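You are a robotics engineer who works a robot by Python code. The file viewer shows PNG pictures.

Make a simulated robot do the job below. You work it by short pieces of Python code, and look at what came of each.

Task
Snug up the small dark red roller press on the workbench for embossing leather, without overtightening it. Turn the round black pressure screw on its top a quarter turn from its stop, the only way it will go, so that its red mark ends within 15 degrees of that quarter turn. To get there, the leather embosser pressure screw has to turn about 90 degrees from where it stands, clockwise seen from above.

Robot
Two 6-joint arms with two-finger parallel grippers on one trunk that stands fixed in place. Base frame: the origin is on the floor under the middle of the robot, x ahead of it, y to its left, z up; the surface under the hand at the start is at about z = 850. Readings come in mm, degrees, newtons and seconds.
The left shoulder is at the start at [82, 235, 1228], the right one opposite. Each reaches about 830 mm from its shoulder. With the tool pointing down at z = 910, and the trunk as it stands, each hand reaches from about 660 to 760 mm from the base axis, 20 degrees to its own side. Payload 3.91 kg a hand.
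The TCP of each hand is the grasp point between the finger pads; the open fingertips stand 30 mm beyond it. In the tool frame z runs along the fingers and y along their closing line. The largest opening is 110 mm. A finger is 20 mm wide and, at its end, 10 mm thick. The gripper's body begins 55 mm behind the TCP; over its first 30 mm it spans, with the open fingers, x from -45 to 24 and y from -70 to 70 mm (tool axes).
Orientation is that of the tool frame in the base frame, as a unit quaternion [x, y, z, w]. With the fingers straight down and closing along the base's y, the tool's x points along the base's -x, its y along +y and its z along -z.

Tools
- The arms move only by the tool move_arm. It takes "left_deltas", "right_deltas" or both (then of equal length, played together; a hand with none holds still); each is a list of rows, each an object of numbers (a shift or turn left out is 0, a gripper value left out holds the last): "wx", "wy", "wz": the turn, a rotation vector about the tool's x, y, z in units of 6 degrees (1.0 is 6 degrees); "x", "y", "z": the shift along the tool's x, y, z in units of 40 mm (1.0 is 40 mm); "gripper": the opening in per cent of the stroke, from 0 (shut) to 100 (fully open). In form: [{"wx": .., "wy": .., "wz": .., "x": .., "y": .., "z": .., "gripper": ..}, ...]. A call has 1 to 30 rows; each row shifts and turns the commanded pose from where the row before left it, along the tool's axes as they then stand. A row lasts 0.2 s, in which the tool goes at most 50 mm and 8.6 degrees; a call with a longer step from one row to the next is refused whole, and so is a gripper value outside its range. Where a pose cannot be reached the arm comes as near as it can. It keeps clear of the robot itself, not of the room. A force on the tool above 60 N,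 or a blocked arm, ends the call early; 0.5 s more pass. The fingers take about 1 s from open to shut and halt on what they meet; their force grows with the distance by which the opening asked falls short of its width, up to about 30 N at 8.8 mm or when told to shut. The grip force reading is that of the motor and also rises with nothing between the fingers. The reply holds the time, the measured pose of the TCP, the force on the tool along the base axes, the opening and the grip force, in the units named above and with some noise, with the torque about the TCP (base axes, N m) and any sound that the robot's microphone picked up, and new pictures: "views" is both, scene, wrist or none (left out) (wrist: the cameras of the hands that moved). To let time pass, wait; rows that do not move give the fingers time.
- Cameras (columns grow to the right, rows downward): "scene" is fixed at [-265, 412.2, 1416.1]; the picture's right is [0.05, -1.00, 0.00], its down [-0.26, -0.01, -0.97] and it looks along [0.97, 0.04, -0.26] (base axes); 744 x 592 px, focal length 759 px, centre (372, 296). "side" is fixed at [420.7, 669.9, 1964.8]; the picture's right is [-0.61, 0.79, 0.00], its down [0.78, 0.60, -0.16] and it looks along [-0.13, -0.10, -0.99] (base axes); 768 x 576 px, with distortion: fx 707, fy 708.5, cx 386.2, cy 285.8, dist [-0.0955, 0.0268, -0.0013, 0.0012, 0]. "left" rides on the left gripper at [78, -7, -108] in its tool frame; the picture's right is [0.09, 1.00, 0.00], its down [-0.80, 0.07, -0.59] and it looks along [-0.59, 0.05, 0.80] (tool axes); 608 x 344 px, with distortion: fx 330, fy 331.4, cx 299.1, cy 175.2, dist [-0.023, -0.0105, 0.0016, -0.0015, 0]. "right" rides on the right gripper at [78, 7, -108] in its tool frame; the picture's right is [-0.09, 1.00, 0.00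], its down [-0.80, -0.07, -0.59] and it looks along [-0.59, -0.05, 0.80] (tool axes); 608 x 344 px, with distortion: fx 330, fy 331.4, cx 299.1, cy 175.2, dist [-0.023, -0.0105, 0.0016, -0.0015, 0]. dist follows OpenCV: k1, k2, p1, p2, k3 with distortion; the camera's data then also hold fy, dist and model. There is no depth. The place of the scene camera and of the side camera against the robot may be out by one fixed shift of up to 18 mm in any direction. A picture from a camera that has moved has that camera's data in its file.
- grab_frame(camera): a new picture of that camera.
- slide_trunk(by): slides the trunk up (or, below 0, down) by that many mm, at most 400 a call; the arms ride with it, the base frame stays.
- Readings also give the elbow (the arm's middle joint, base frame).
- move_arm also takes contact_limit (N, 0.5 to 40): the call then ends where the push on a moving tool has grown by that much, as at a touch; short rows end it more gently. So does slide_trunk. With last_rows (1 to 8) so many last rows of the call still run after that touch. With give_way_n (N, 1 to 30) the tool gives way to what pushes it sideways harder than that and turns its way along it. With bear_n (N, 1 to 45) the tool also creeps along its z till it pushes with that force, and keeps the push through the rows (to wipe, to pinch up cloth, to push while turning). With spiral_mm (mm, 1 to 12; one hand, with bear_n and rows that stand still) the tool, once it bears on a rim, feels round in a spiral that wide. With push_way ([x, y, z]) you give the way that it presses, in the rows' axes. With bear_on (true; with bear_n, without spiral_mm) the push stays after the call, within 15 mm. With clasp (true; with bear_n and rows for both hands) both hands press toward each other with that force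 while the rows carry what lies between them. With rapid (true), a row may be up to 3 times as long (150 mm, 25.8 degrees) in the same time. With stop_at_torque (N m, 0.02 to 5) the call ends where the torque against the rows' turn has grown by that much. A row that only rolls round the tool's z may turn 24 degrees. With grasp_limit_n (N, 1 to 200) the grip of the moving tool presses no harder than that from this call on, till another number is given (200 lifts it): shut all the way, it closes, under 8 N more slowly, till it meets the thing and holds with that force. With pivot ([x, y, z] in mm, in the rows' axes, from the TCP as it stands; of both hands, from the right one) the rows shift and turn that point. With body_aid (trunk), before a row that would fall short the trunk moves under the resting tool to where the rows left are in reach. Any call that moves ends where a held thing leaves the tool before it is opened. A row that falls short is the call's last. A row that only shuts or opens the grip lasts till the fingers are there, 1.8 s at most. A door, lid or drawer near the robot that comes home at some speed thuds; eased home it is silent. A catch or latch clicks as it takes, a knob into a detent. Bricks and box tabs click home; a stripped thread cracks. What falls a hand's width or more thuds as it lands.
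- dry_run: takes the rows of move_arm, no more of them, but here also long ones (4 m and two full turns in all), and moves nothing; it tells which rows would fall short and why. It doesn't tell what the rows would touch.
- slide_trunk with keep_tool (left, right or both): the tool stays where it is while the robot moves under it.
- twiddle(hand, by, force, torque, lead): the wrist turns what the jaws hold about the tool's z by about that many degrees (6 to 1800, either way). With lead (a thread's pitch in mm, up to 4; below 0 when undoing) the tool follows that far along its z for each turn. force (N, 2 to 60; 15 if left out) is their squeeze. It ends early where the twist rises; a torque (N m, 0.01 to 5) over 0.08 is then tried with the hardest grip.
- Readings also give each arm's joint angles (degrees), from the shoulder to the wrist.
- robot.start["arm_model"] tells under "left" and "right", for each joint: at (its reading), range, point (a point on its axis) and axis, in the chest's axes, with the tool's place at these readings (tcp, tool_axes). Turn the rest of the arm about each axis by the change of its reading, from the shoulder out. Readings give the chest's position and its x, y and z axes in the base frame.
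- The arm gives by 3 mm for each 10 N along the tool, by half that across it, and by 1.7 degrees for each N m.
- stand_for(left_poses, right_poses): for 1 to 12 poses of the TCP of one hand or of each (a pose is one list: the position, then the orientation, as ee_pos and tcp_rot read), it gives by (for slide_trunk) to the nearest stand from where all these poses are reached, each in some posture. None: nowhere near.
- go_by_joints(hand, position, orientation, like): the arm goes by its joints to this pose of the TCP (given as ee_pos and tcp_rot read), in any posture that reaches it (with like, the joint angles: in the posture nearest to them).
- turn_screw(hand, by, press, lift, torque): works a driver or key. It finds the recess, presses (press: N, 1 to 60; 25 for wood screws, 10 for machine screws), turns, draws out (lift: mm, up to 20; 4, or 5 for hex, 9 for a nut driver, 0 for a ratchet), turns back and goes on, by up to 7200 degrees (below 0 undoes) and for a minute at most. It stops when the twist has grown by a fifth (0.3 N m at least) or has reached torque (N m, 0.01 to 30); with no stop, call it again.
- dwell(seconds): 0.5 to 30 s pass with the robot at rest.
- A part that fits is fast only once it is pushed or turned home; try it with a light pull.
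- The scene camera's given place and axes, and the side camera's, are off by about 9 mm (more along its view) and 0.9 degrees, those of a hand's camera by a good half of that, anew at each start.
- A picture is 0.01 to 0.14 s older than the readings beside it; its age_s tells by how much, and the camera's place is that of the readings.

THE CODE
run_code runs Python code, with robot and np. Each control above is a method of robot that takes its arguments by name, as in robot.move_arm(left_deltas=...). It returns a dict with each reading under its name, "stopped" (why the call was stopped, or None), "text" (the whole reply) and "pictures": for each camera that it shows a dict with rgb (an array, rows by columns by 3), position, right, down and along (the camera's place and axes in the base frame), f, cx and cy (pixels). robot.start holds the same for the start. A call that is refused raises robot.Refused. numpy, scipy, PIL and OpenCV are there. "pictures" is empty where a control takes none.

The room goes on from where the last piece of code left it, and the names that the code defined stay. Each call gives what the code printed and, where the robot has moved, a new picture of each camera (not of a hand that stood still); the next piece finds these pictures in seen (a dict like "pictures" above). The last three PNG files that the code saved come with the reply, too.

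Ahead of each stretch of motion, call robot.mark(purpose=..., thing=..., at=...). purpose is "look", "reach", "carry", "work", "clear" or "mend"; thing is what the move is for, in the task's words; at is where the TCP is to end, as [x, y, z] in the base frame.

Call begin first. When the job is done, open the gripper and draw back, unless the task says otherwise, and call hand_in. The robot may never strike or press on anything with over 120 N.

Request:
begin()

```text
The code runs in /workdir/runs/start0.
clock: 0.0
left_ee_pos: [364.6, 398.1, 1315.3]
left_tcp_rot: [-0.001, 1.0, 0.0, -0.001]
left_wrist_force: [0.7, -1.0, 0.1]
left_moment: [0.0, 0.01, -0.01]
left_opening: 109.7
left_gripper_force: 0.0
left_joint angles: [7.8, 144.8, 0.0, 105.1, 145.0, -85.1, 10.6]
left_elbow: [72.1, 436.8, 1515.0]
right_ee_pos: [593.2, 108.8, 1300.1]
right_tcp_rot: [0.0, 1.0, 0.0, -0.001]
right_wrist_force: [0.1, 1.3, 0.8]
right_moment: [0.02, -0.01, 0.02]
right_opening: 110.0
right_gripper_force: 0.0
right_joint angles: [119.4, -10.0, 0.0, 6.3, 27.7, -114.9, 35.9]
right_elbow: [361.7, -44.2, 1387.6]
trunk travel left (down, up): [-723.0, 217.0]
chest position: [4.2, 2.7, 1228.4]
chest axes: [[1.0, -0.0002, -0.0037], [0.0002, 1.0, -0.0024], [0.0037, 0.0024, 1.0]]
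at 0 s; pictures: scene, right, left, side
```

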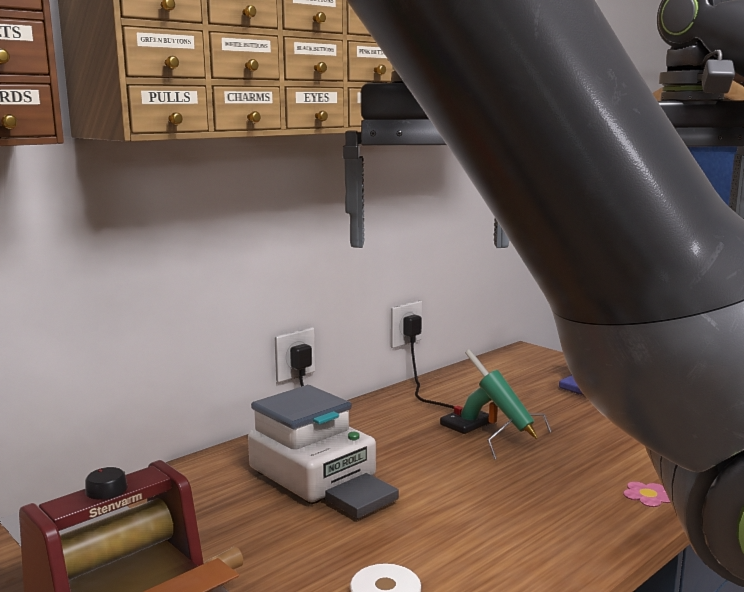

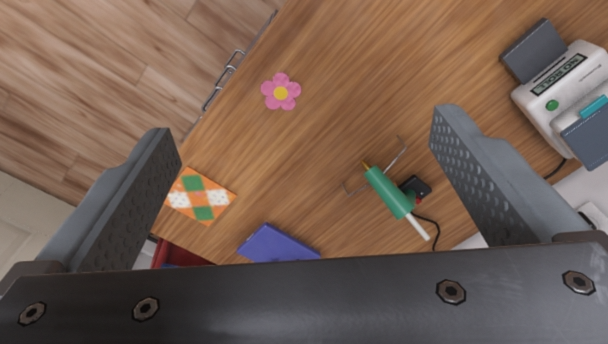

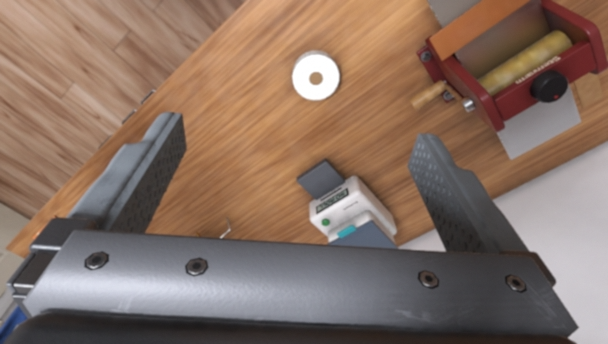

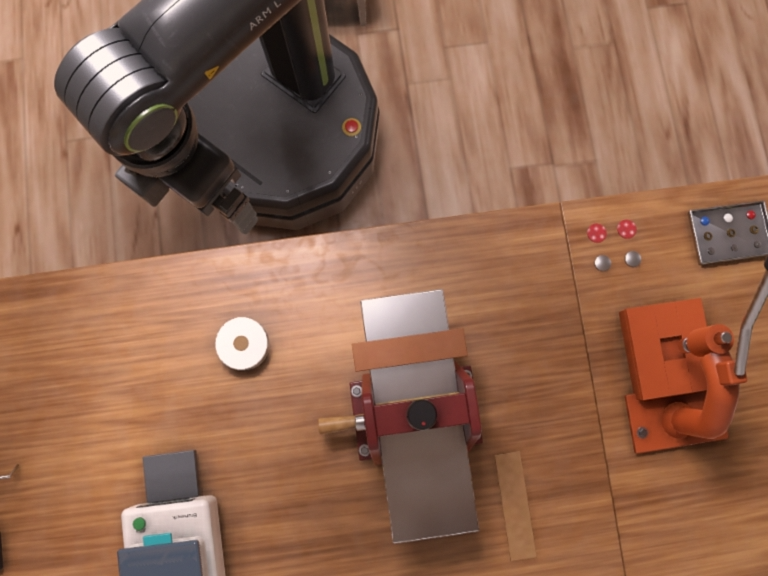

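```python
from PIL import Image
import cv2
print(robot.start.keys())
P=robot.start['pictures']
for k,v in P.items():
    print(k,{a:b for a,b in v.items() if a!='rgb'})
def crop(p,box,s,name):
    im=Image.fromarray(np.asarray(p['rgb']).astype(np.uint8)).crop(box)
    im=im.resize((im.width*s,im.height*s),Image.BICUBIC); im.save(name)
crop(P['scene'],(60,440,160,520),10,'a.png')
crop(P['side'],(382,375,462,455),10,'b.png')
crop(P['left'],(508,50,588,125),10,'c.png')
print(robot.start['arm_model'])
```

```text
dict_keys(['stopped', 'text', 'clock', 'left_ee_pos', 'left_tcp_rot', 'left_wrist_force', 'left_moment', 'left_opening', 'left_gripper_force', 'left_joint angles', 'left_elbow', 'right_ee_pos', 'right_tcp_rot', 'right_wrist_force', 'right_moment', 'right_opening', 'right_gripper_force', 'right_joint angles', 'right_elbow', 'trunk travel left (down, up)', 'chest position', 'chest axes', 'pictures', 'arm_model'])
scene {'position': array([-265. ,  412.2, 1416.1]), 'right': array([ 0.0463, -0.9989,  0.    ]), 'down': array([-0.2561, -0.0119, -0.9666]), 'along': array([ 0.9655,  0.0448, -0.2564]), 'f': 758.8, 'cx': 372.0, 'cy': 296.0, 'age_s': 0.098}
right {'position': array([ 515.2,  115.6, 1410. ]), 'right': array([ 0.0889,  0.996 , -0.0024]), 'down': array([ 0.8018, -0.0702,  0.5935]), 'along': array([ 0.591 , -0.0548, -0.8048]), 'f': 330.0, 'cx': 299.1, 'cy': 175.2, 'fy': 331.4, 'dist': array([-0.023 , -0.0105,  0.0016, -0.0015,  0.    ]), 'model': 'radial', 'age_s': 0.075}
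left {'position': array([ 286.3,  391.1, 1423.1]), 'right': array([-0.0892,  0.996 , -0.0011]), 'down': array([0.8014, 0.0723, 0.5938]), 'along': array([ 0.5916,  0.0521, -0.8046]), 'f': 330.0, 'cx': 299.1, 'cy': 175.2, 'fy': 331.4, 'dist': array([-0.023 , -0.0105,  0.0016, -0.0015,  0.    ]), 'model': 'radial', 'age_s': 0.073}
side {'position': array([ 420.7,  669.9, 1964.8]), 'right': array([-0.6074,  0.7944,  0.    ]), 'down': array([ 0.7841,  0.5996, -0.1604]), 'along': array([-0.1274, -0.0974, -0.9871]), 'f': 707.0, 'cx': 386.2, 'cy': 285.8, 'fy': 708.5, 'dist': array([-0.0955,  0.0268, -0.0013,  0.0012,  0.    ]), 'model': 'radial', 'age_s': 0.086}
{'left': {'at': [7.81, 144.77, 0.0, 105.06, 144.98, -85.08, 10.64], 'range': [[-66.0, 170.0], [-23.0, 147.0], [0.0, 0.0], [2.0, 144.0], [-164.0, 164.0], [-115.0, 115.0], [-172.0, 172.0]], 'point': [[75.5, 162.0, 0.9], [77.8, 232.0, 1.2], [68.3, 292.5, 86.5], [65.8, 433.0, 288.2], [160.1, 427.0, 297.1], [353.3, 391.0, 281.2], [353.7, 391.3, 226.2]], 'axis': [[0.0009, -0.9683, -0.2498], [0.9902, -0.0339, 0.1352], [0.0, 0.0, 0.0], [0.1055, 0.8165, -0.5676], [-0.9799, 0.1825, 0.0804], [-0.1835, -0.983, -0.0054], [-0.0062, -0.0043, 1.0]], 'slides': [False, False, False, False, False, False, False], 'tcp': [354.5, 391.8, 91.2], 'tool_axes': [[-1.0, -0.0011, -0.0063], [-0.0012, 1.0, 0.0043], [0.0062, 0.0043, -1.0]]}, 'right': {'at': [119.45, -10.03, 0.0, 6.34, 27.75, -114.87, 35.91], 'range': [[-66.0, 170.0], [-23.0, 147.0], [0.0, 0.0], [2.0, 144.0], [-164.0, 164.0], [-115.0, 115.0], [-172.0, 172.0]], 'point': [[75.5, -168.0, 0.1], [90.5, -231.7, 25.0], [173.7, -178.2, 60.3], [357.8, -49.1, 159.5], [437.4, -3.0, 183.1], [581.9, 101.5, 267.3], [582.2, 101.7, 212.3]], 'axis': [[-0.0009, -0.9695, 0.245], [0.4947, -0.2134, -0.8425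], [0.0, 0.0, 0.0], [0.3575, -0.8336, 0.4211], [0.7326, 0.53, 0.4271], [0.5861, -0.8102, 0.0001], [0.0059, 0.0042, -1.0]], 'slides': [False, False, False, False, False, False, False], 'tcp': [583.0, 102.3, 77.3], 'tool_axes': [[-1.0, 0.0006, -0.0059], [0.0006, 1.0, 0.0042], [0.0059, 0.0042, -1.0]]}}
at 0 s; pictures: a.png, b.png, c.png
```

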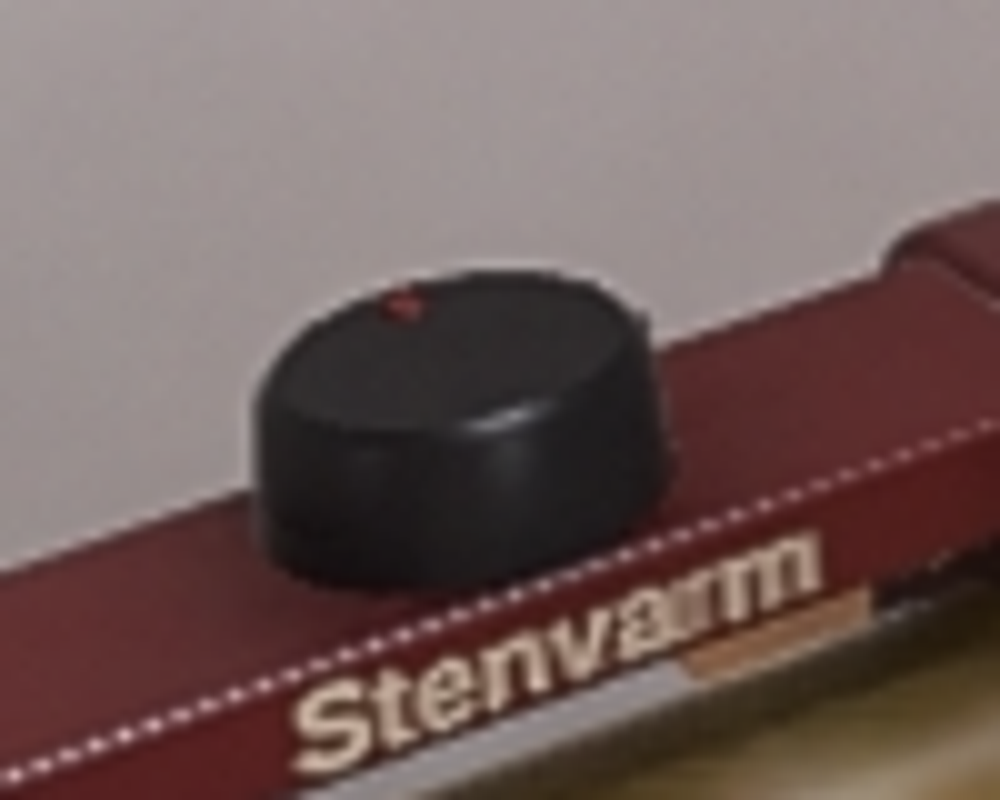

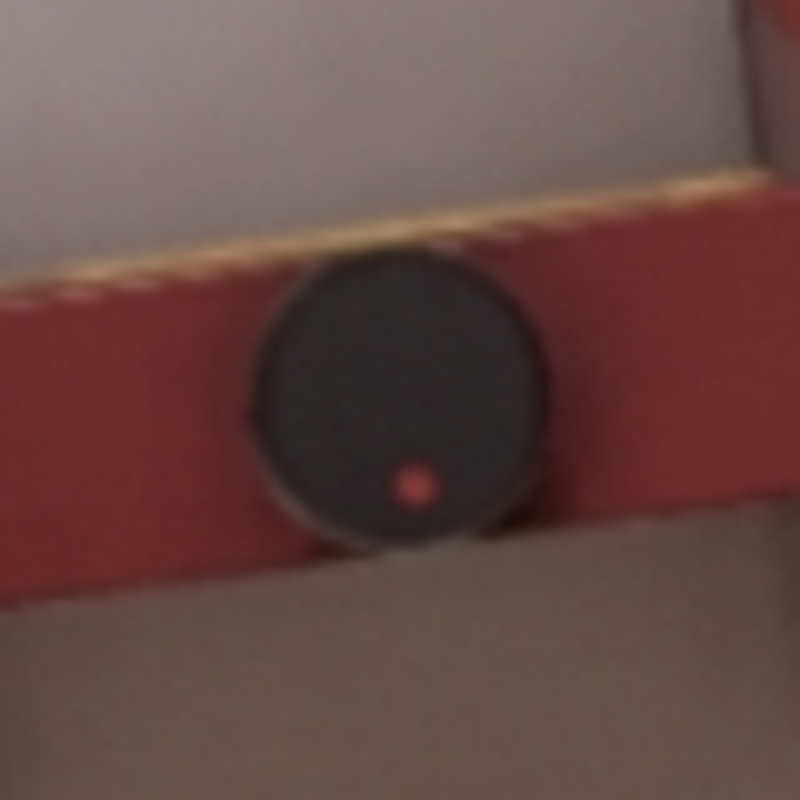

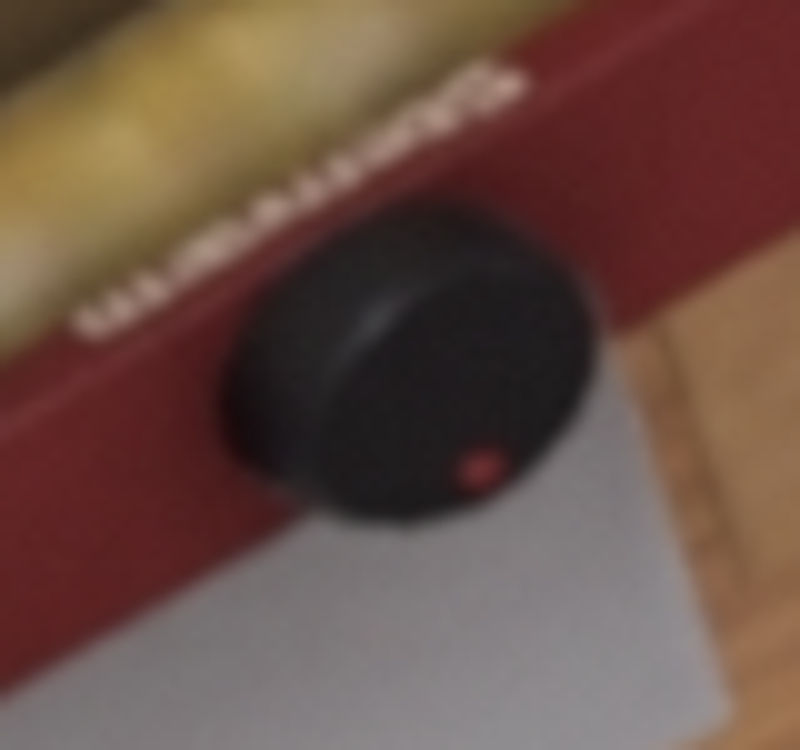

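```python
from scipy.spatial.transform import Rotation as R
def ray(p,uv):
    K=np.array([[p['f'],0,p['cx']],[0,p.get('fy',p['f']),p['cy']],[0,0,1.]])
    d=np.array(p.get('dist',np.zeros(5)),float)
    x,y=cv2.undistortPoints(np.array([[uv]],float),K,d)[0,0]
    v=x*p['right']+y*p['down']+p['along']
    return np.array(p['position'],float),v/np.linalg.norm(v)
def proj(p,X):
    X=np.atleast_2d(X)-p['position']
    c=np.stack([X@p['right'],X@p['down'],X@p['along']],1)
    K=np.array([[p['f'],0,p['cx']],[0,p.get('fy',p['f']),p['cy']],[0,0,1.]])
    return cv2.projectPoints(c,np.zeros(3),np.zeros(3),K,np.array(p.get('dist',np.zeros(5)),float))[0][:,0]
def tri(rs):
    A=np.zeros((3,3));b=np.zeros(3)
    for o,v in rs:
        M=np.eye(3)-np.outer(v,v);A+=M;b+=M@o
    X=np.linalg.solve(A,b)
    return X,[np.round((np.eye(3)-np.outer(v,v))@(o-X),1) for o,v in rs]
def onz(p,uv,z):
    o,v=ray(p,uv);return o+v*(z-o[2])/v[2]
top={'scene':(60+45.2-.5,440+35-.5),'side':(382+40-.5,375+39.8-.5),'left':(508+45.5-.5,50+39-.5)}
dot={'scene':(60+40.3-.5,440+30.3-.5),'side':(382+41.5-.5,375+48.6-.5),'left':(508+48-.5,50+46.9-.5)}
for D in (top,dot):
    print(tri([ray(P[k],D[k]) for k in D]))
    for a,b in (('scene','side'),('left','side'),('scene','left')):
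        print(a,b,tri([ray(P[k],D[k]) for k in (a,b)]))
crop(P['scene'],(0,420,260,592),4,'a.png')
crop(P['side'],(300,270,560,560),4,'b.png')
crop(P['left'],(400,0,608,170),5,'c.png')
```

```text
(array([ 407.29341565,  712.86496651, 1047.58585886]), [array([ 1.8, -2. ,  1.7]), array([-0.2,  3.6,  0.2]), array([-1.6, -1.6, -1.8])])
scene side (array([ 408.2590441 ,  713.67091903, 1049.2508    ]), [array([ 1.1, -2.7, -0.2]), array([-1.1,  2.7,  0.2])])
left side (array([ 407.32473515,  716.71315031, 1039.51510013]), [array([ 0.3, -0.1, -0. ]), array([-0.3,  0.1,  0. ])])
scene left (array([ 404.14052946,  707.92585481, 1051.27187722]), [array([0. , 0.8, 0.7]), array([-0. , -0.8, -0.7])])
(array([ 415.65395489,  721.001868  , 1048.28471087]), [array([ 1.7, -1.9,  1.6]), array([-0.8,  3.6,  0.2]), array([-0.9, -1.7, -1.8])])
scene side (array([ 416.01875626,  721.76172062, 1050.14929001]), [array([ 1.1, -2.7, -0.2]), array([-1.1,  2.7,  0.2])])
left side (array([ 415.75297532,  724.67146579, 1040.78498131]), [array([ 0.9, -0.4, -0. ]), array([-0.9,  0.4,  0. ])])
scene left (array([ 413.3524816 ,  716.50596903, 1051.30267889]), [array([0. , 0.8, 0.7]), array([-0. , -0.8, -0.7])])
at 0 s; pictures: a.png, b.png, c.png
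```

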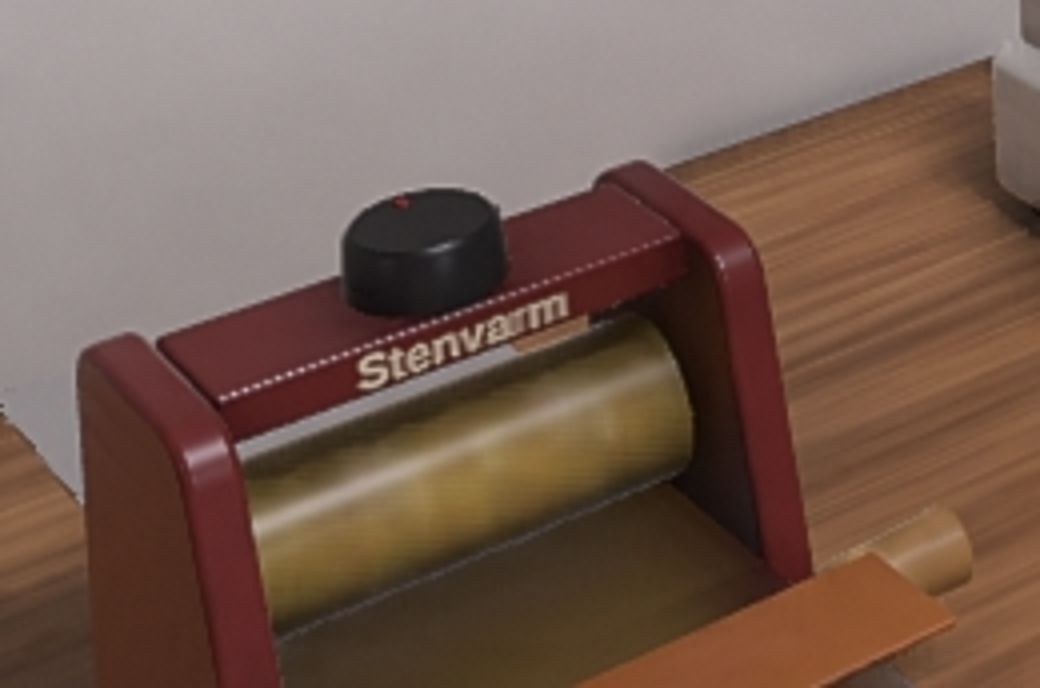

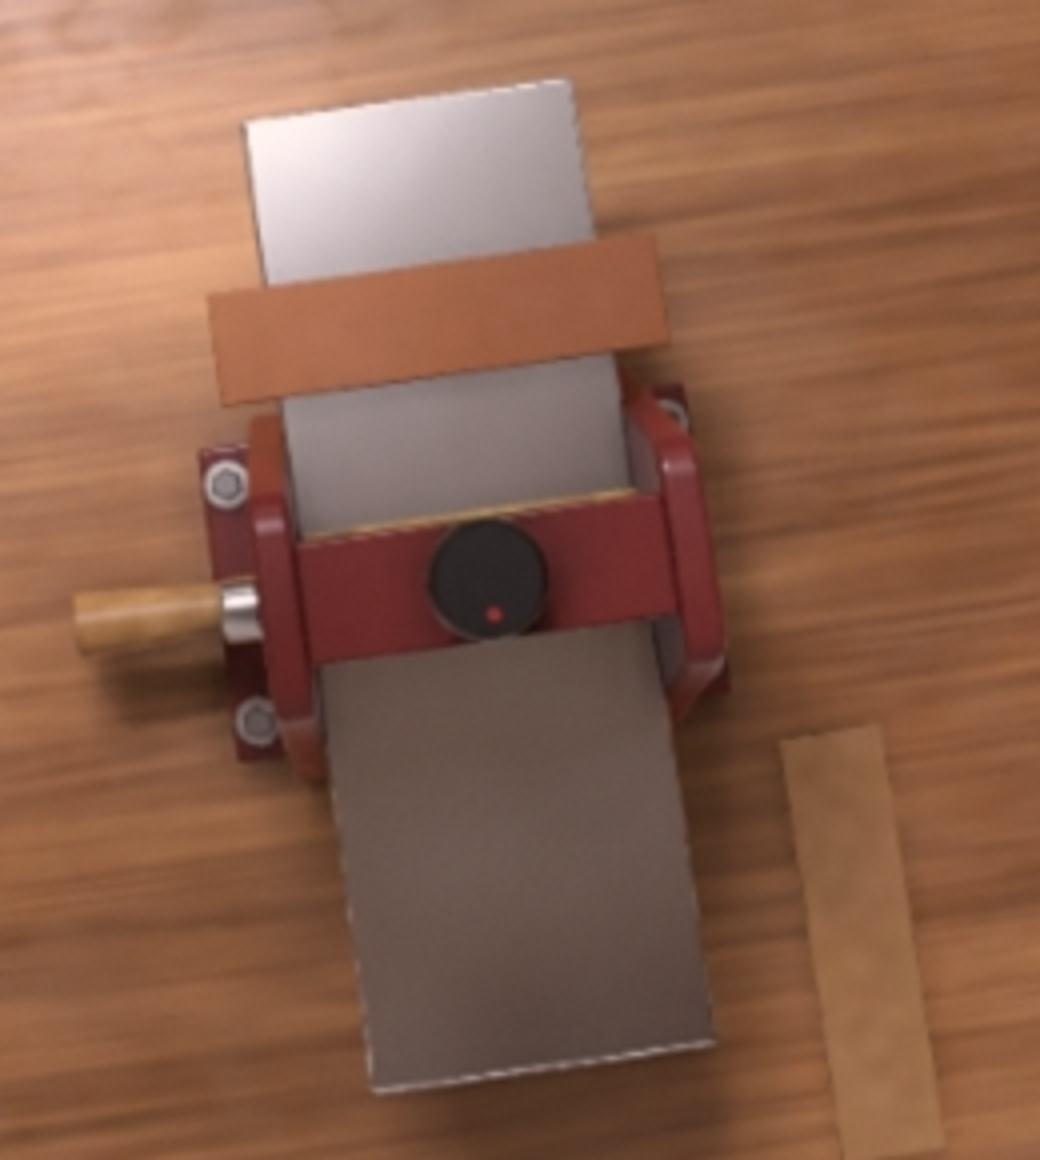

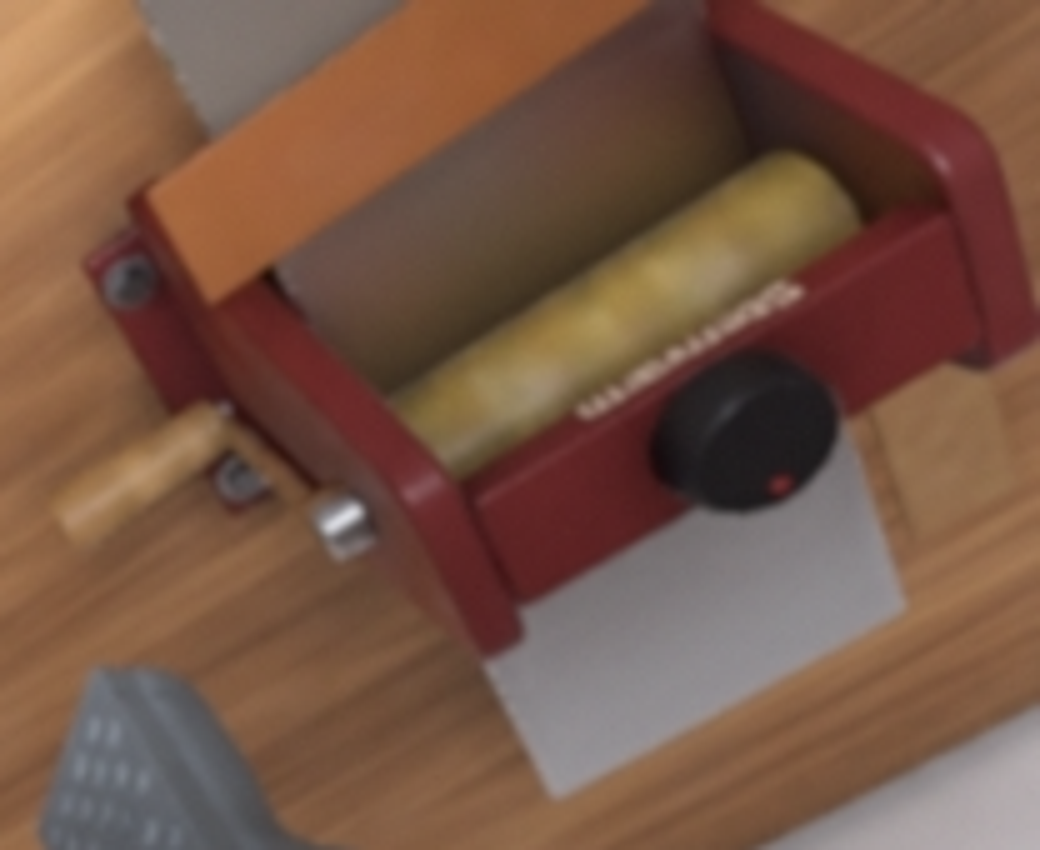

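```python
w1=onz(P['scene'],(170,461),850); w2=onz(P['scene'],(521,341),850)
print(w1,w2)
t=(w2-w1)/np.linalg.norm(w2-w1); n=np.array([-t[1],t[0],0]); print(n, (w1-np.array([407,713,850]))@n)
# cabinet rear bottom corner on wall
o,v=ray(P['scene'],(73,137)); X=o+v*((w1-o)@n)/(v@n); print('rear',X)
F=onz(P['scene'],(127,141),X[2]); print('front',F,(F-np.array([407,713,0]))@n)
# bar corners
sc=[(160/4,420+343/4),(222/4,420+401/4),(680/4,420+234/4),(607/4,420+183/4)]
sd=[(300+676/4,270+614/4),(300+660/4,270+492/4),(300+299/4,270+545/4),(300+315/4,270+666/4)]
lf=[(400+980/5,347/5),(400+940/5,215/5),(400+478/5,503/5),(400+520/5,608/5)]
for a,b,c in zip(sc,sd,lf):
    print(tri([ray(P['scene'],np.array(a)-.5),ray(P['side'],np.array(b)-.5),ray(P['left'],np.array(c)-.5)]))
Rd=R.from_quat([0,1,0,0])
def ori(yaw): return R.from_euler('z',yaw,degrees=True)*Rd
def rows_path(p0,r0,poses,grips=None):
    rows=[];p=np.array(p0,float);r=r0
    for i,(q,s) in enumerate(poses):
        d=r.inv().apply(np.array(q)-p)/40; w=(r.inv()*s).as_rotvec(degrees=True)/6
        row=dict(x=float(d[0]),y=float(d[1]),z=float(d[2]),wx=float(w[0]),wy=float(w[1]),wz=float(w[2]))
        if grips is not None: row['gripper']=float(grips[i])
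        rows.append(row);p=np.array(q,float);r=s
    return rows
p0=np.array(robot.start['left_ee_pos']); r0=R.from_quat(robot.start['left_tcp_rot'])
print(robot.dry_run(left_deltas=rows_path(p0,r0,[([407,713,1125],ori(45)),([407,713,1062],ori(45)),([407,713,1062],ori(0)),([407,713,1062],ori(-45)),([390,690,1160],ori(-45))]))['text'])
```

```text
[823.90314672 786.04766022 850.        ] [1466.20168692  137.82817651  850.        ]
[0.71034354 0.70385514 0.        ] 347.5594268029562
rear [ 750.91483218  859.70880781 1361.4358244 ]
front [ 664.91049097  755.05597857 1361.4358244 ] 212.80636697717551
(array([ 380.59290076,  769.41897687, 1028.59966651]), [array([ 1.7, -2.5,  0.5]), array([-1.9,  3.6,  0.5]), array([ 0.3, -1.1, -1. ])])
(array([ 352.16718122,  740.819768  , 1029.85684694]), [array([ 2. , -2.5,  1.2]), array([-2. ,  4.4,  0.5]), array([-0. , -1.9, -1.7])])
(array([ 435.56998376,  657.92159254, 1030.37618335]), [array([ 1.6, -2.8,  1.2]), array([-0. ,  3.7, -0. ]), array([-1.6, -0.9, -1.2])])
(array([ 463.94251942,  685.59346915, 1028.66138762]), [array([ 1.7, -1.7,  2.1]), array([-0.5,  3.9,  0.1]), array([-1.2, -2.2, -2.1])])
every row is in reach
at 0 s; pictures: scene, side
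```

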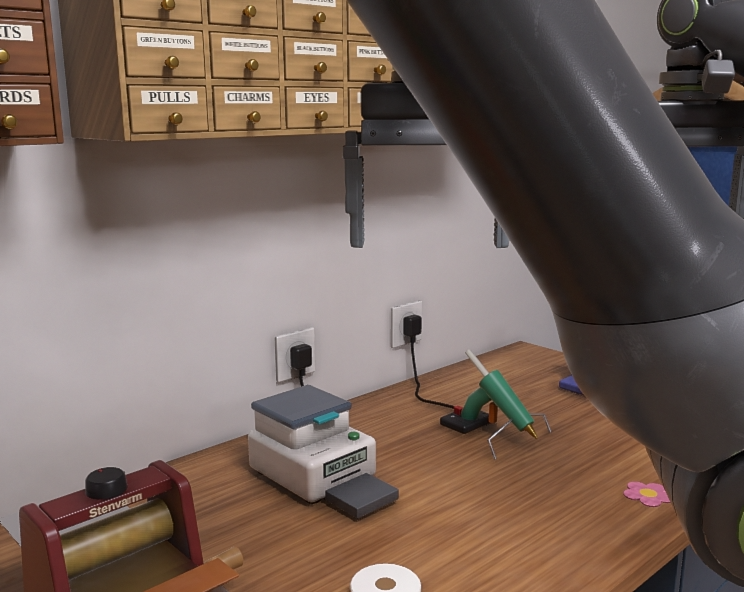

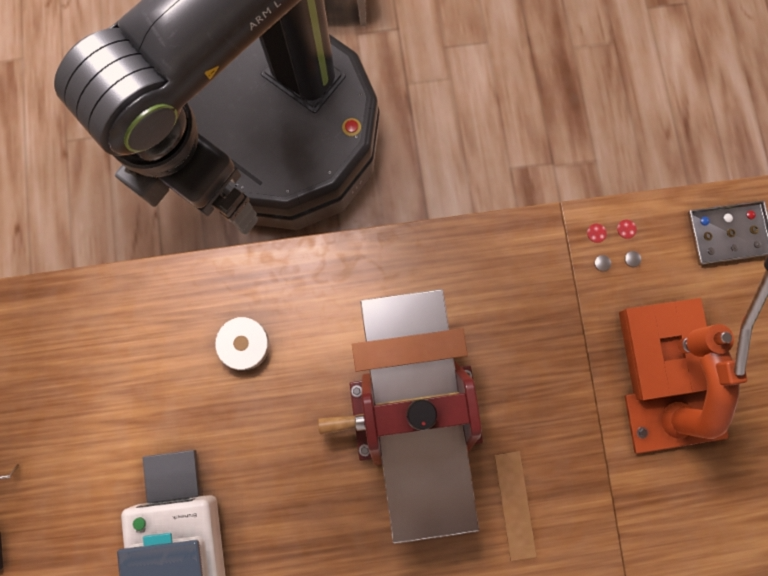

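```python
goal=np.array([407,713,1108.])
robot.mark(purpose="reach",thing="round black pressure screw",at=[407,713,1063])
N=16
c=np.array([402,675,1215.])
poses=[];gr=[]
for i in range(1,N+1):
    u=i/N; s=3*u*u-2*u**3
    q=(1-s)**2*p0+2*s*(1-s)*c+s*s*goal
    poses.append((q,ori(45*s))); gr.append(100 if i<6 else 58)
rows=rows_path(p0,r0,poses,gr)
print([round(40*np.linalg.norm([r['x'],r['y'],r['z']])) for r in rows])
r1=robot.move_arm(left_deltas=rows,views='both')
print(r1['text'])
```

```text
[7, 18, 28, 34, 38, 40, 39, 37, 34, 30, 25, 21, 16, 12, 7, 3]
clock: 4.5
left_ee_pos: [405.3, 710.8, 1108.9]
left_tcp_rot: [-0.38, 0.925, 0.001, 0.0]
left_wrist_force: [-0.6, -1.0, -0.3]
left_moment: [0.02, 0.03, 0.01]
left_opening: 63.3
left_gripper_force: 0.0
left_joint angles: [-50.6, 129.6, 0.0, 56.8, 151.0, -68.6, 4.5]
left_elbow: [195.2, 516.6, 1389.3]
right_ee_pos: [592.4, 108.6, 1301.0]
right_tcp_rot: [0.001, 1.0, -0.001, -0.001]
right_wrist_force: [-1.3, 0.0, -0.1]
right_moment: [0.02, 0.0, -0.02]
right_opening: 110.0
right_gripper_force: 0.1
right_joint angles: [119.3, -9.9, 0.0, 6.8, 27.7, -115.2, 36.0]
right_elbow: [363.8, -44.8, 1386.1]
left joints allow a turn about the tool's z of: [170.0, -170.0]
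trunk travel left (down, up): [-723.0, 217.0]
chest position: [5.3, 5.5, 1228.7]
chest axes: [[1.0, 0.0, -0.0038], [0.0, 1.0, -0.0034], [0.0038, 0.0034, 1.0]]
at 4 s; pictures: scene, left, side
```

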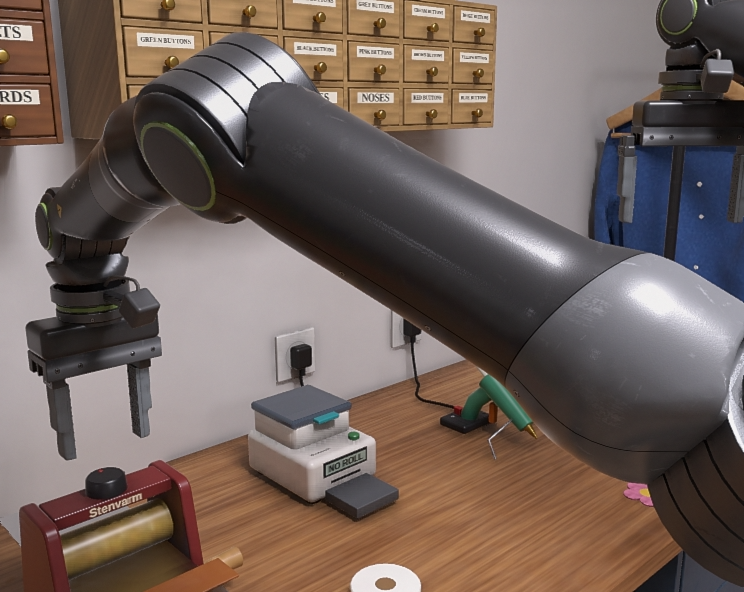

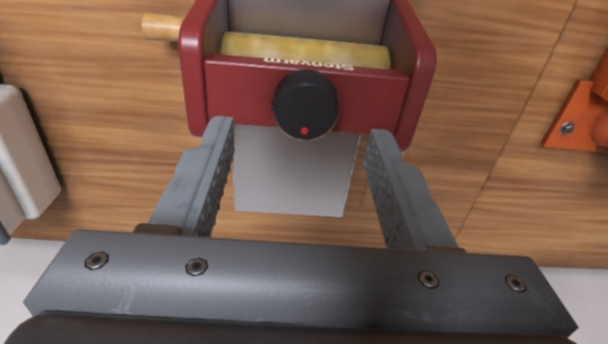

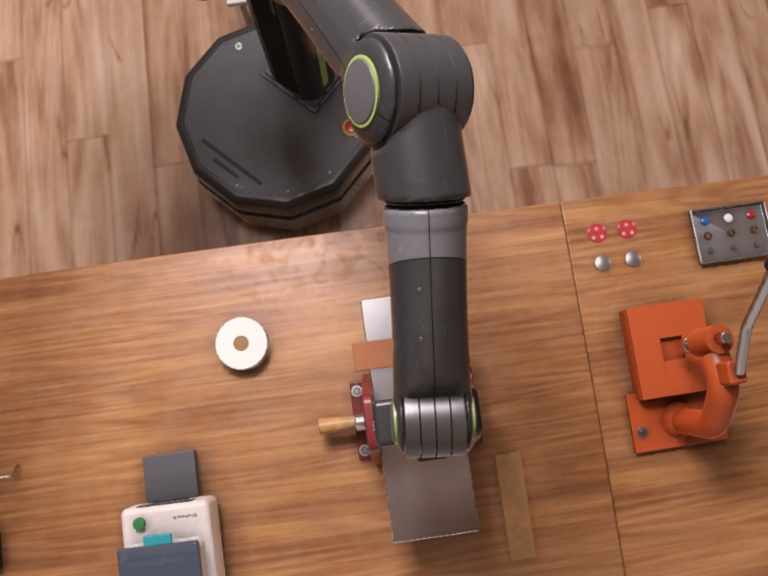

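```python
S1=dict(seen)
L=S1['left'];print({a:b for a,b in L.items() if a!='rgb'})
p1=np.array(r1['left_ee_pos']);q1=R.from_quat(r1['left_tcp_rot'])
for sy in (-1,1):
  for sx in (-1,1):
    for th in (0,10):
      X=p1+q1.apply([sx*10,sy*(31.65+th),30])
      print(sx,sy,th,proj(L,X).round(1),proj(S1['scene'],X).round(1))
print(proj(L,[[407.3,712.9,1047.6],[415.7,721,1048.3]]))
crop(L,(190,40,420,180),6,'a.png')
crop(S1['scene'],(40,390,180,520),9,'b.png')
```

```text
{'position': array([ 353.5,  651.2, 1216.6]), 'right': array([-0.7636,  0.6457,  0.0012]), 'down': array([0.5193, 0.6132, 0.5953]), 'along': array([ 0.3836,  0.4552, -0.8035]), 'f': 330.0, 'cx': 299.1, 'cy': 175.2, 'fy': 331.4, 'dist': array([-0.023 , -0.0105,  0.0016, -0.0015,  0.    ]), 'model': 'radial', 'age_s': 0.073}
-1 -1 0 [[230.7 149.1]] [[126.7 436.5]]
-1 -1 10 [[210.1 147.6]] [[135.9 433.7]]
1 -1 0 [[229.2 111.8]] [[135.4 443. ]]
1 -1 10 [[207.1 110. ]] [[144.7 440.1]]
-1 1 0 [[357.8 158.8]] [[ 64.3 455.5]]
-1 1 10 [[377.3 160.3]] [[ 53.8 458.7]]
1 1 0 [[366.1 123. ]] [[ 72.3 462.7]]
1 1 10 [[387.1 124.8]] [[ 61.7 466. ]]
[[296.50201836 112.74545412]
 [294.55107479 131.68372396]]
at 4 s; pictures: a.png, b.png
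```

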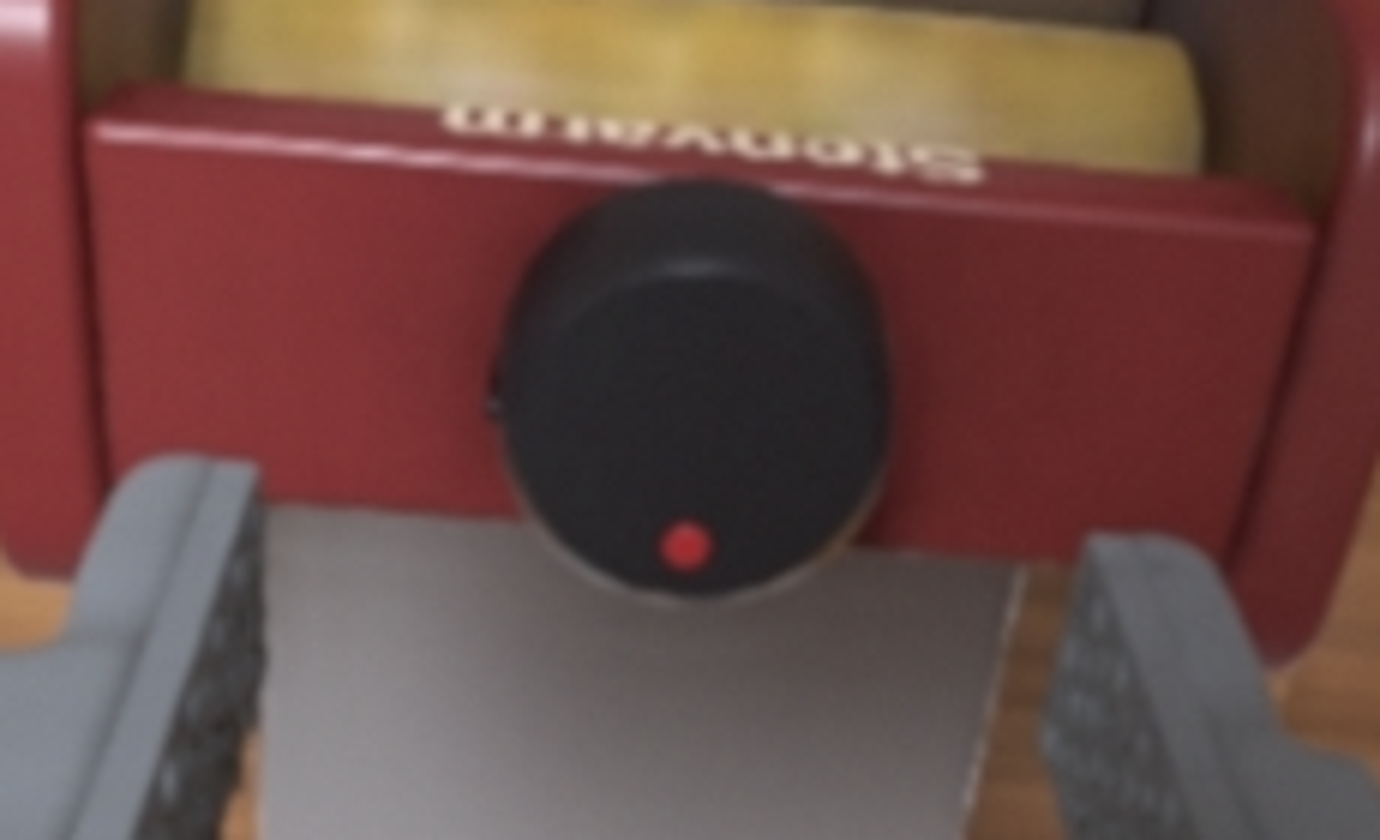

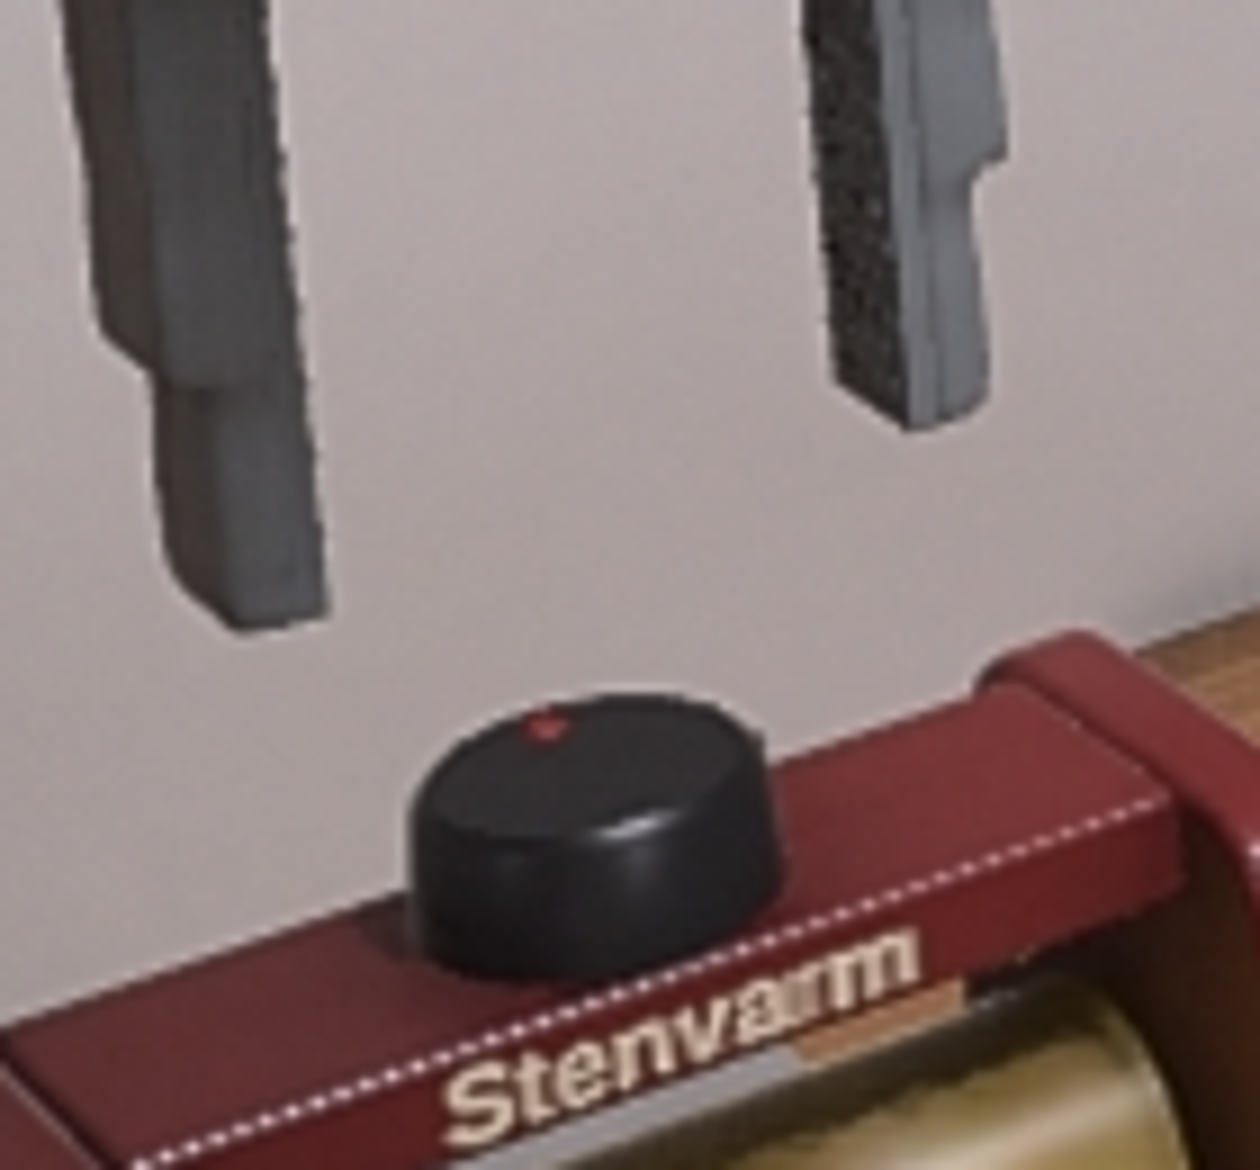

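```python
crop(P['scene'],(335,205,525,265),7,'a.png')
crop(P['left'],(140,95,460,195),4,'b.png')
crop(P['side'],(190,170,280,245),10,'c.png')
for sy in (-1,1):
  for sx in (-1,1):
      X=p0+r0.apply([sx*9,sy*(54.85),30])
      print(sx,sy,proj(P['left'],X).round(1),proj(P['scene'],X).round(1),proj(P['side'],X).round(1))
```

```text
-1 -1 [[185.3 143.7]] [[487.4 253.4]] [[158.9 163.5]]
1 -1 [[180.8 109.7]] [[489.6 257.8]] [[170.2 150. ]]
-1 1 [[406.2 160.2]] [[359.  252.3]] [[241.5 227. ]]
1 1 [[416.7 128.6]] [[357.7 256.6]] [[252.8 212.9]]
at 4 s; pictures: a.png, b.png, c.png
```

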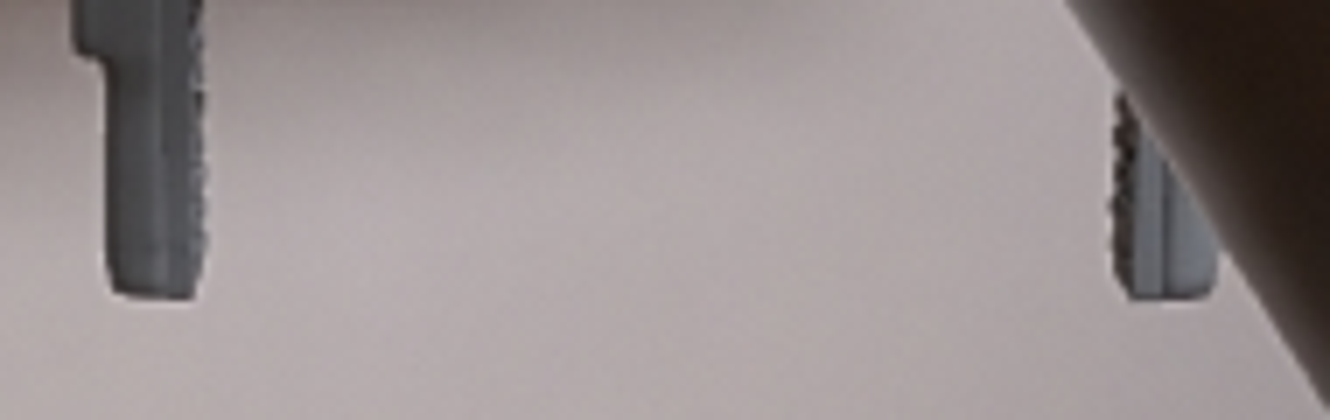

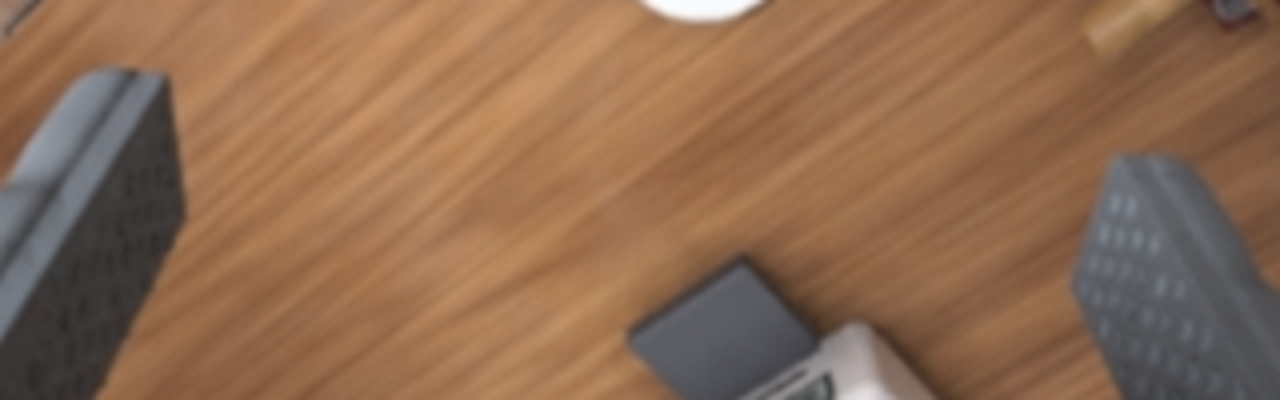

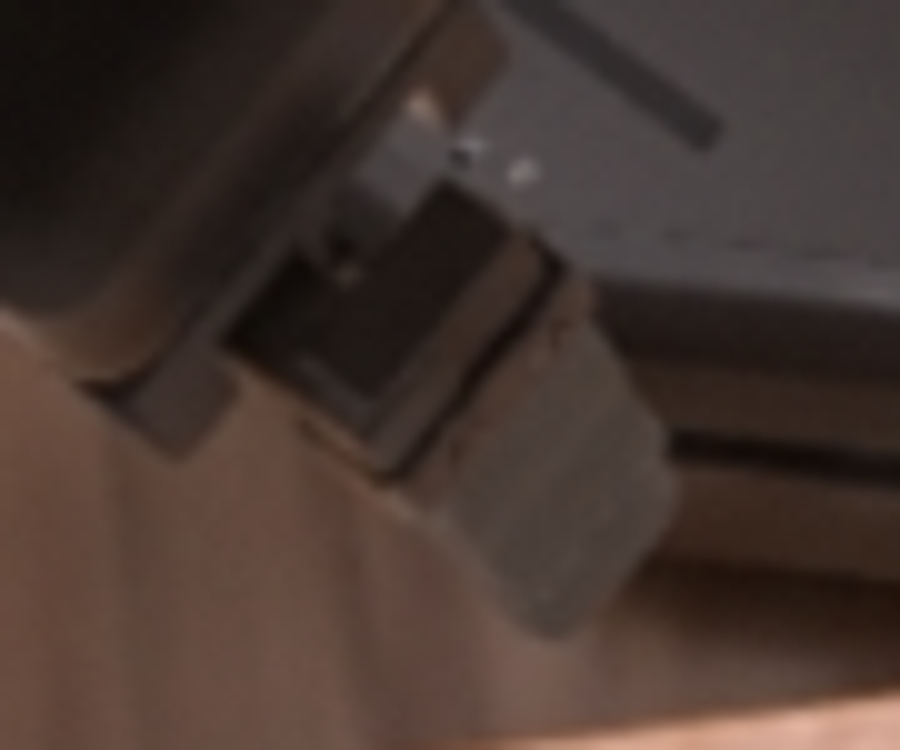

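```python
from scipy.optimize import least_squares
def px(x0,y0,s,u,v): return np.array([x0+u/s-.5,y0+v/s-.5])
def adj(p,d):
    M=np.stack([p['right'],p['down'],p['along']],1)
    M2=M@R.from_rotvec(d[3:],degrees=True).as_matrix()
    q=dict(p);q['position']=p['position']+M@d[:3];q['right'],q['down'],q['along']=M2.T
    return q
ci={'scene':0,'side':1,'left':2}
obs=[] # (cam, pic, point idx, uv, sigma)
for k in top: obs.append((k,P[k],0,np.array(top[k]),.7)); obs.append((k,P[k],1,np.array(dot[k]),.4))
for i in range(4):
    obs+= [('scene',P['scene'],2+i,np.array(sc[i])-.5,1.),('side',P['side'],2+i,np.array(sd[i])-.5,1.),('left',P['left'],2+i,np.array(lf[i])-.5,1.)]
obs+=[('left',L,1,px(190,40,6,686,546),.5),('left',L,0,px(190,40,6,695,437),1.5),
      ('left',L,3,px(190,40,6,1312,234),1.5),('left',L,4,px(190,40,6,90,126),1.5)]
# sheet far corners, paper roll
obs+=[('side',P['side'],6,px(300,270,4,373,1093),.7),('left',P['left'],6,px(400,0,5,556,799),.7),('left',L,6,np.array([234.5,210]),1.2),
      ('side',P['side'],7,px(300,270,4,715,1044),.7),('left',P['left'],7,px(400,0,5,906,606),.7),('left',L,7,np.array([342.5,217]),1.2)]
fo=[('left',L,p1,q1,1,-31.65,px(190,40,6,257,463)),('left',L,p1,q1,1,31.65,px(190,40,6,1086,535)),('left',L,p1,q1,-1,-31.65,px(190,40,6,268,668)),('left',L,p1,q1,-1,31.65,px(190,40,6,1040,742)),
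('scene',P['scene'],p1,q1,-1,-31.65,px(40,390,9,836,382)),('scene',P['scene'],p1,q1,1,-31.65,px(40,390,9,908,432)),('scene',P['scene'],p1,q1,1,31.65,px(40,390,9,330,614)),
('scene',P['scene'],p0,r0,1,54.85,px(335,205,7,195,300)),('scene',P['scene'],p0,r0,1,-54.85,px(335,205,7,1133,301)),
('left',P['left'],p0,r0,1,-54.85,px(140,95,4,167,73)),('left',P['left'],p0,r0,-1,-54.85,px(140,95,4,187,215)),('left',P['left'],p0,r0,1,54.85,px(140,95,4,1117,154)),('left',P['left'],p0,r0,-1,54.85,px(140,95,4,1072,285))]
X0=np.array([[407,713,1047],[415,721,1048],[380,769,1029],[352,741,1029],[435,658,1029],[464,686,1029],[560,790,950],[480,870,950]],float)
def res(x):
    D=x[:18].reshape(3,6);hw,dy,tz=x[18:21];X=x[21:].reshape(-1,3)
    r=[D[0]/[8,8,12,.7,.7,.7],D[1]/[8,8,12,.7,.7,.7],D[2]/[3,3,4,.4,.4,.4],[(hw-9.5)/1,dy/.7,(tz-30)/.7]]
    for k,p,i,uv,s in obs: r.append((proj(adj(p,D[ci[k]]),X[i])[0]-uv)/s)
    for k,p,pp,qq,sx,y,uv in fo: r.append((proj(adj(p,D[ci[k]]),pp+qq.apply([sx*hw,y+np.sign(y)*dy,tz]))[0]-uv)/.8)
    r.append((X[2:6,2]-X[2:6,2].mean())/.3)
    return np.concatenate(r)
sol=least_squares(res,np.r_[np.zeros(18),9.5,0,30,X0.ravel()])
np.set_printoptions(suppress=True,precision=2)
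x=sol.x;print(x[:18].reshape(3,6),x[18:21],x[21:].reshape(-1,3),sol.cost,len(sol.fun))
print(np.sqrt(np.diag(np.linalg.inv(sol.jac.T@sol.jac)))[21:27]); print(x[21:].reshape(-1,3)[2:6].mean(0))
```

```text
[[-4.66  6.78  3.21 -0.06 -0.01  0.47]
 [-1.2  -0.08 11.91  0.16  0.06 -0.34]
 [-3.47 -2.48 -1.11 -0.23  0.76 -0.15]] [ 9.5   0.6  29.85] [[ 402.52  713.59 1047.49]
 [ 410.61  721.62 1048.24]
 [ 375.24  769.16 1029.39]
 [ 348.01  741.57 1029.46]
 [ 431.27  659.52 1029.39]
 [ 458.66  686.62 1029.33]
 [ 564.56  793.75  948.66]
 [ 479.5   877.22  949.32]] 23.281212536406954 107
[0.68 0.64 1.22 0.47 0.47 1.07]
[ 403.29  714.22 1029.39]
at 4 s; pictures: none, as the robot has not moved
```

```python
Dc=x[:18].reshape(3,6)
g=robot.grab_frame(camera='left'); print(g['text']); 
Lp=g['pictures']['left']['position']; print(Lp, L['position'])
pn=p1+(Lp-L['position'])
K=np.array([402.8,713.8,1063.])
robot.mark(purpose="reach",thing="round black pressure screw",at=K.tolist())
poses=[]
for a,b in ((.35,.15),(.7,.4),(.95,.65),(1,.85),(1,1)):
    poses.append((np.r_[pn[:2]+(K-pn)[:2]*a,pn[2]+(K-pn)[2]*b],q1))
r2=robot.move_arm(left_deltas=rows_path(pn,q1,poses),contact_limit=6,views='both')
print(r2['text'])
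crop(r2['pictures']['left'],(190,60,420,200),6,'a.png')
crop(r2['pictures']['scene'],(40,410,180,540),9,'b.png')
```

```text
taken
[ 353.5  651.2 1216.6] [ 353.5  651.2 1216.6]
clock: 6.7
left_ee_pos: [402.3, 713.7, 1062.9]
left_tcp_rot: [-0.38, 0.925, 0.001, 0.0]
left_wrist_force: [1.1, 0.5, -0.1]
left_moment: [0.01, -0.04, -0.03]
left_opening: 63.3
left_gripper_force: 0.1
left_joint angles: [-60.0, 131.3, 0.0, 57.0, 158.8, -62.1, 0.4]
left_elbow: [212.0, 522.1, 1374.6]
right_ee_pos: [593.1, 108.9, 1300.4]
right_tcp_rot: [0.0, 1.0, -0.001, -0.002]
right_wrist_force: [0.5, -0.3, 0.3]
right_moment: [0.05, 0.01, -0.02]
right_opening: 110.0
right_gripper_force: 0.0
right_joint angles: [119.3, -9.9, 0.0, 6.8, 27.7, -115.2, 36.0]
right_elbow: [363.8, -44.8, 1386.1]
left joints allow a turn about the tool's z of: [170.0, -170.0]
trunk travel left (down, up): [-723.0, 217.0]
chest position: [5.5, 7.0, 1227.0]
chest axes: [[1.0, 0.0, -0.0043], [0.0, 1.0, -0.0035], [0.0043, 0.0035, 1.0]]
at 7 s; pictures: scene, left, side, a.png, b.png
```

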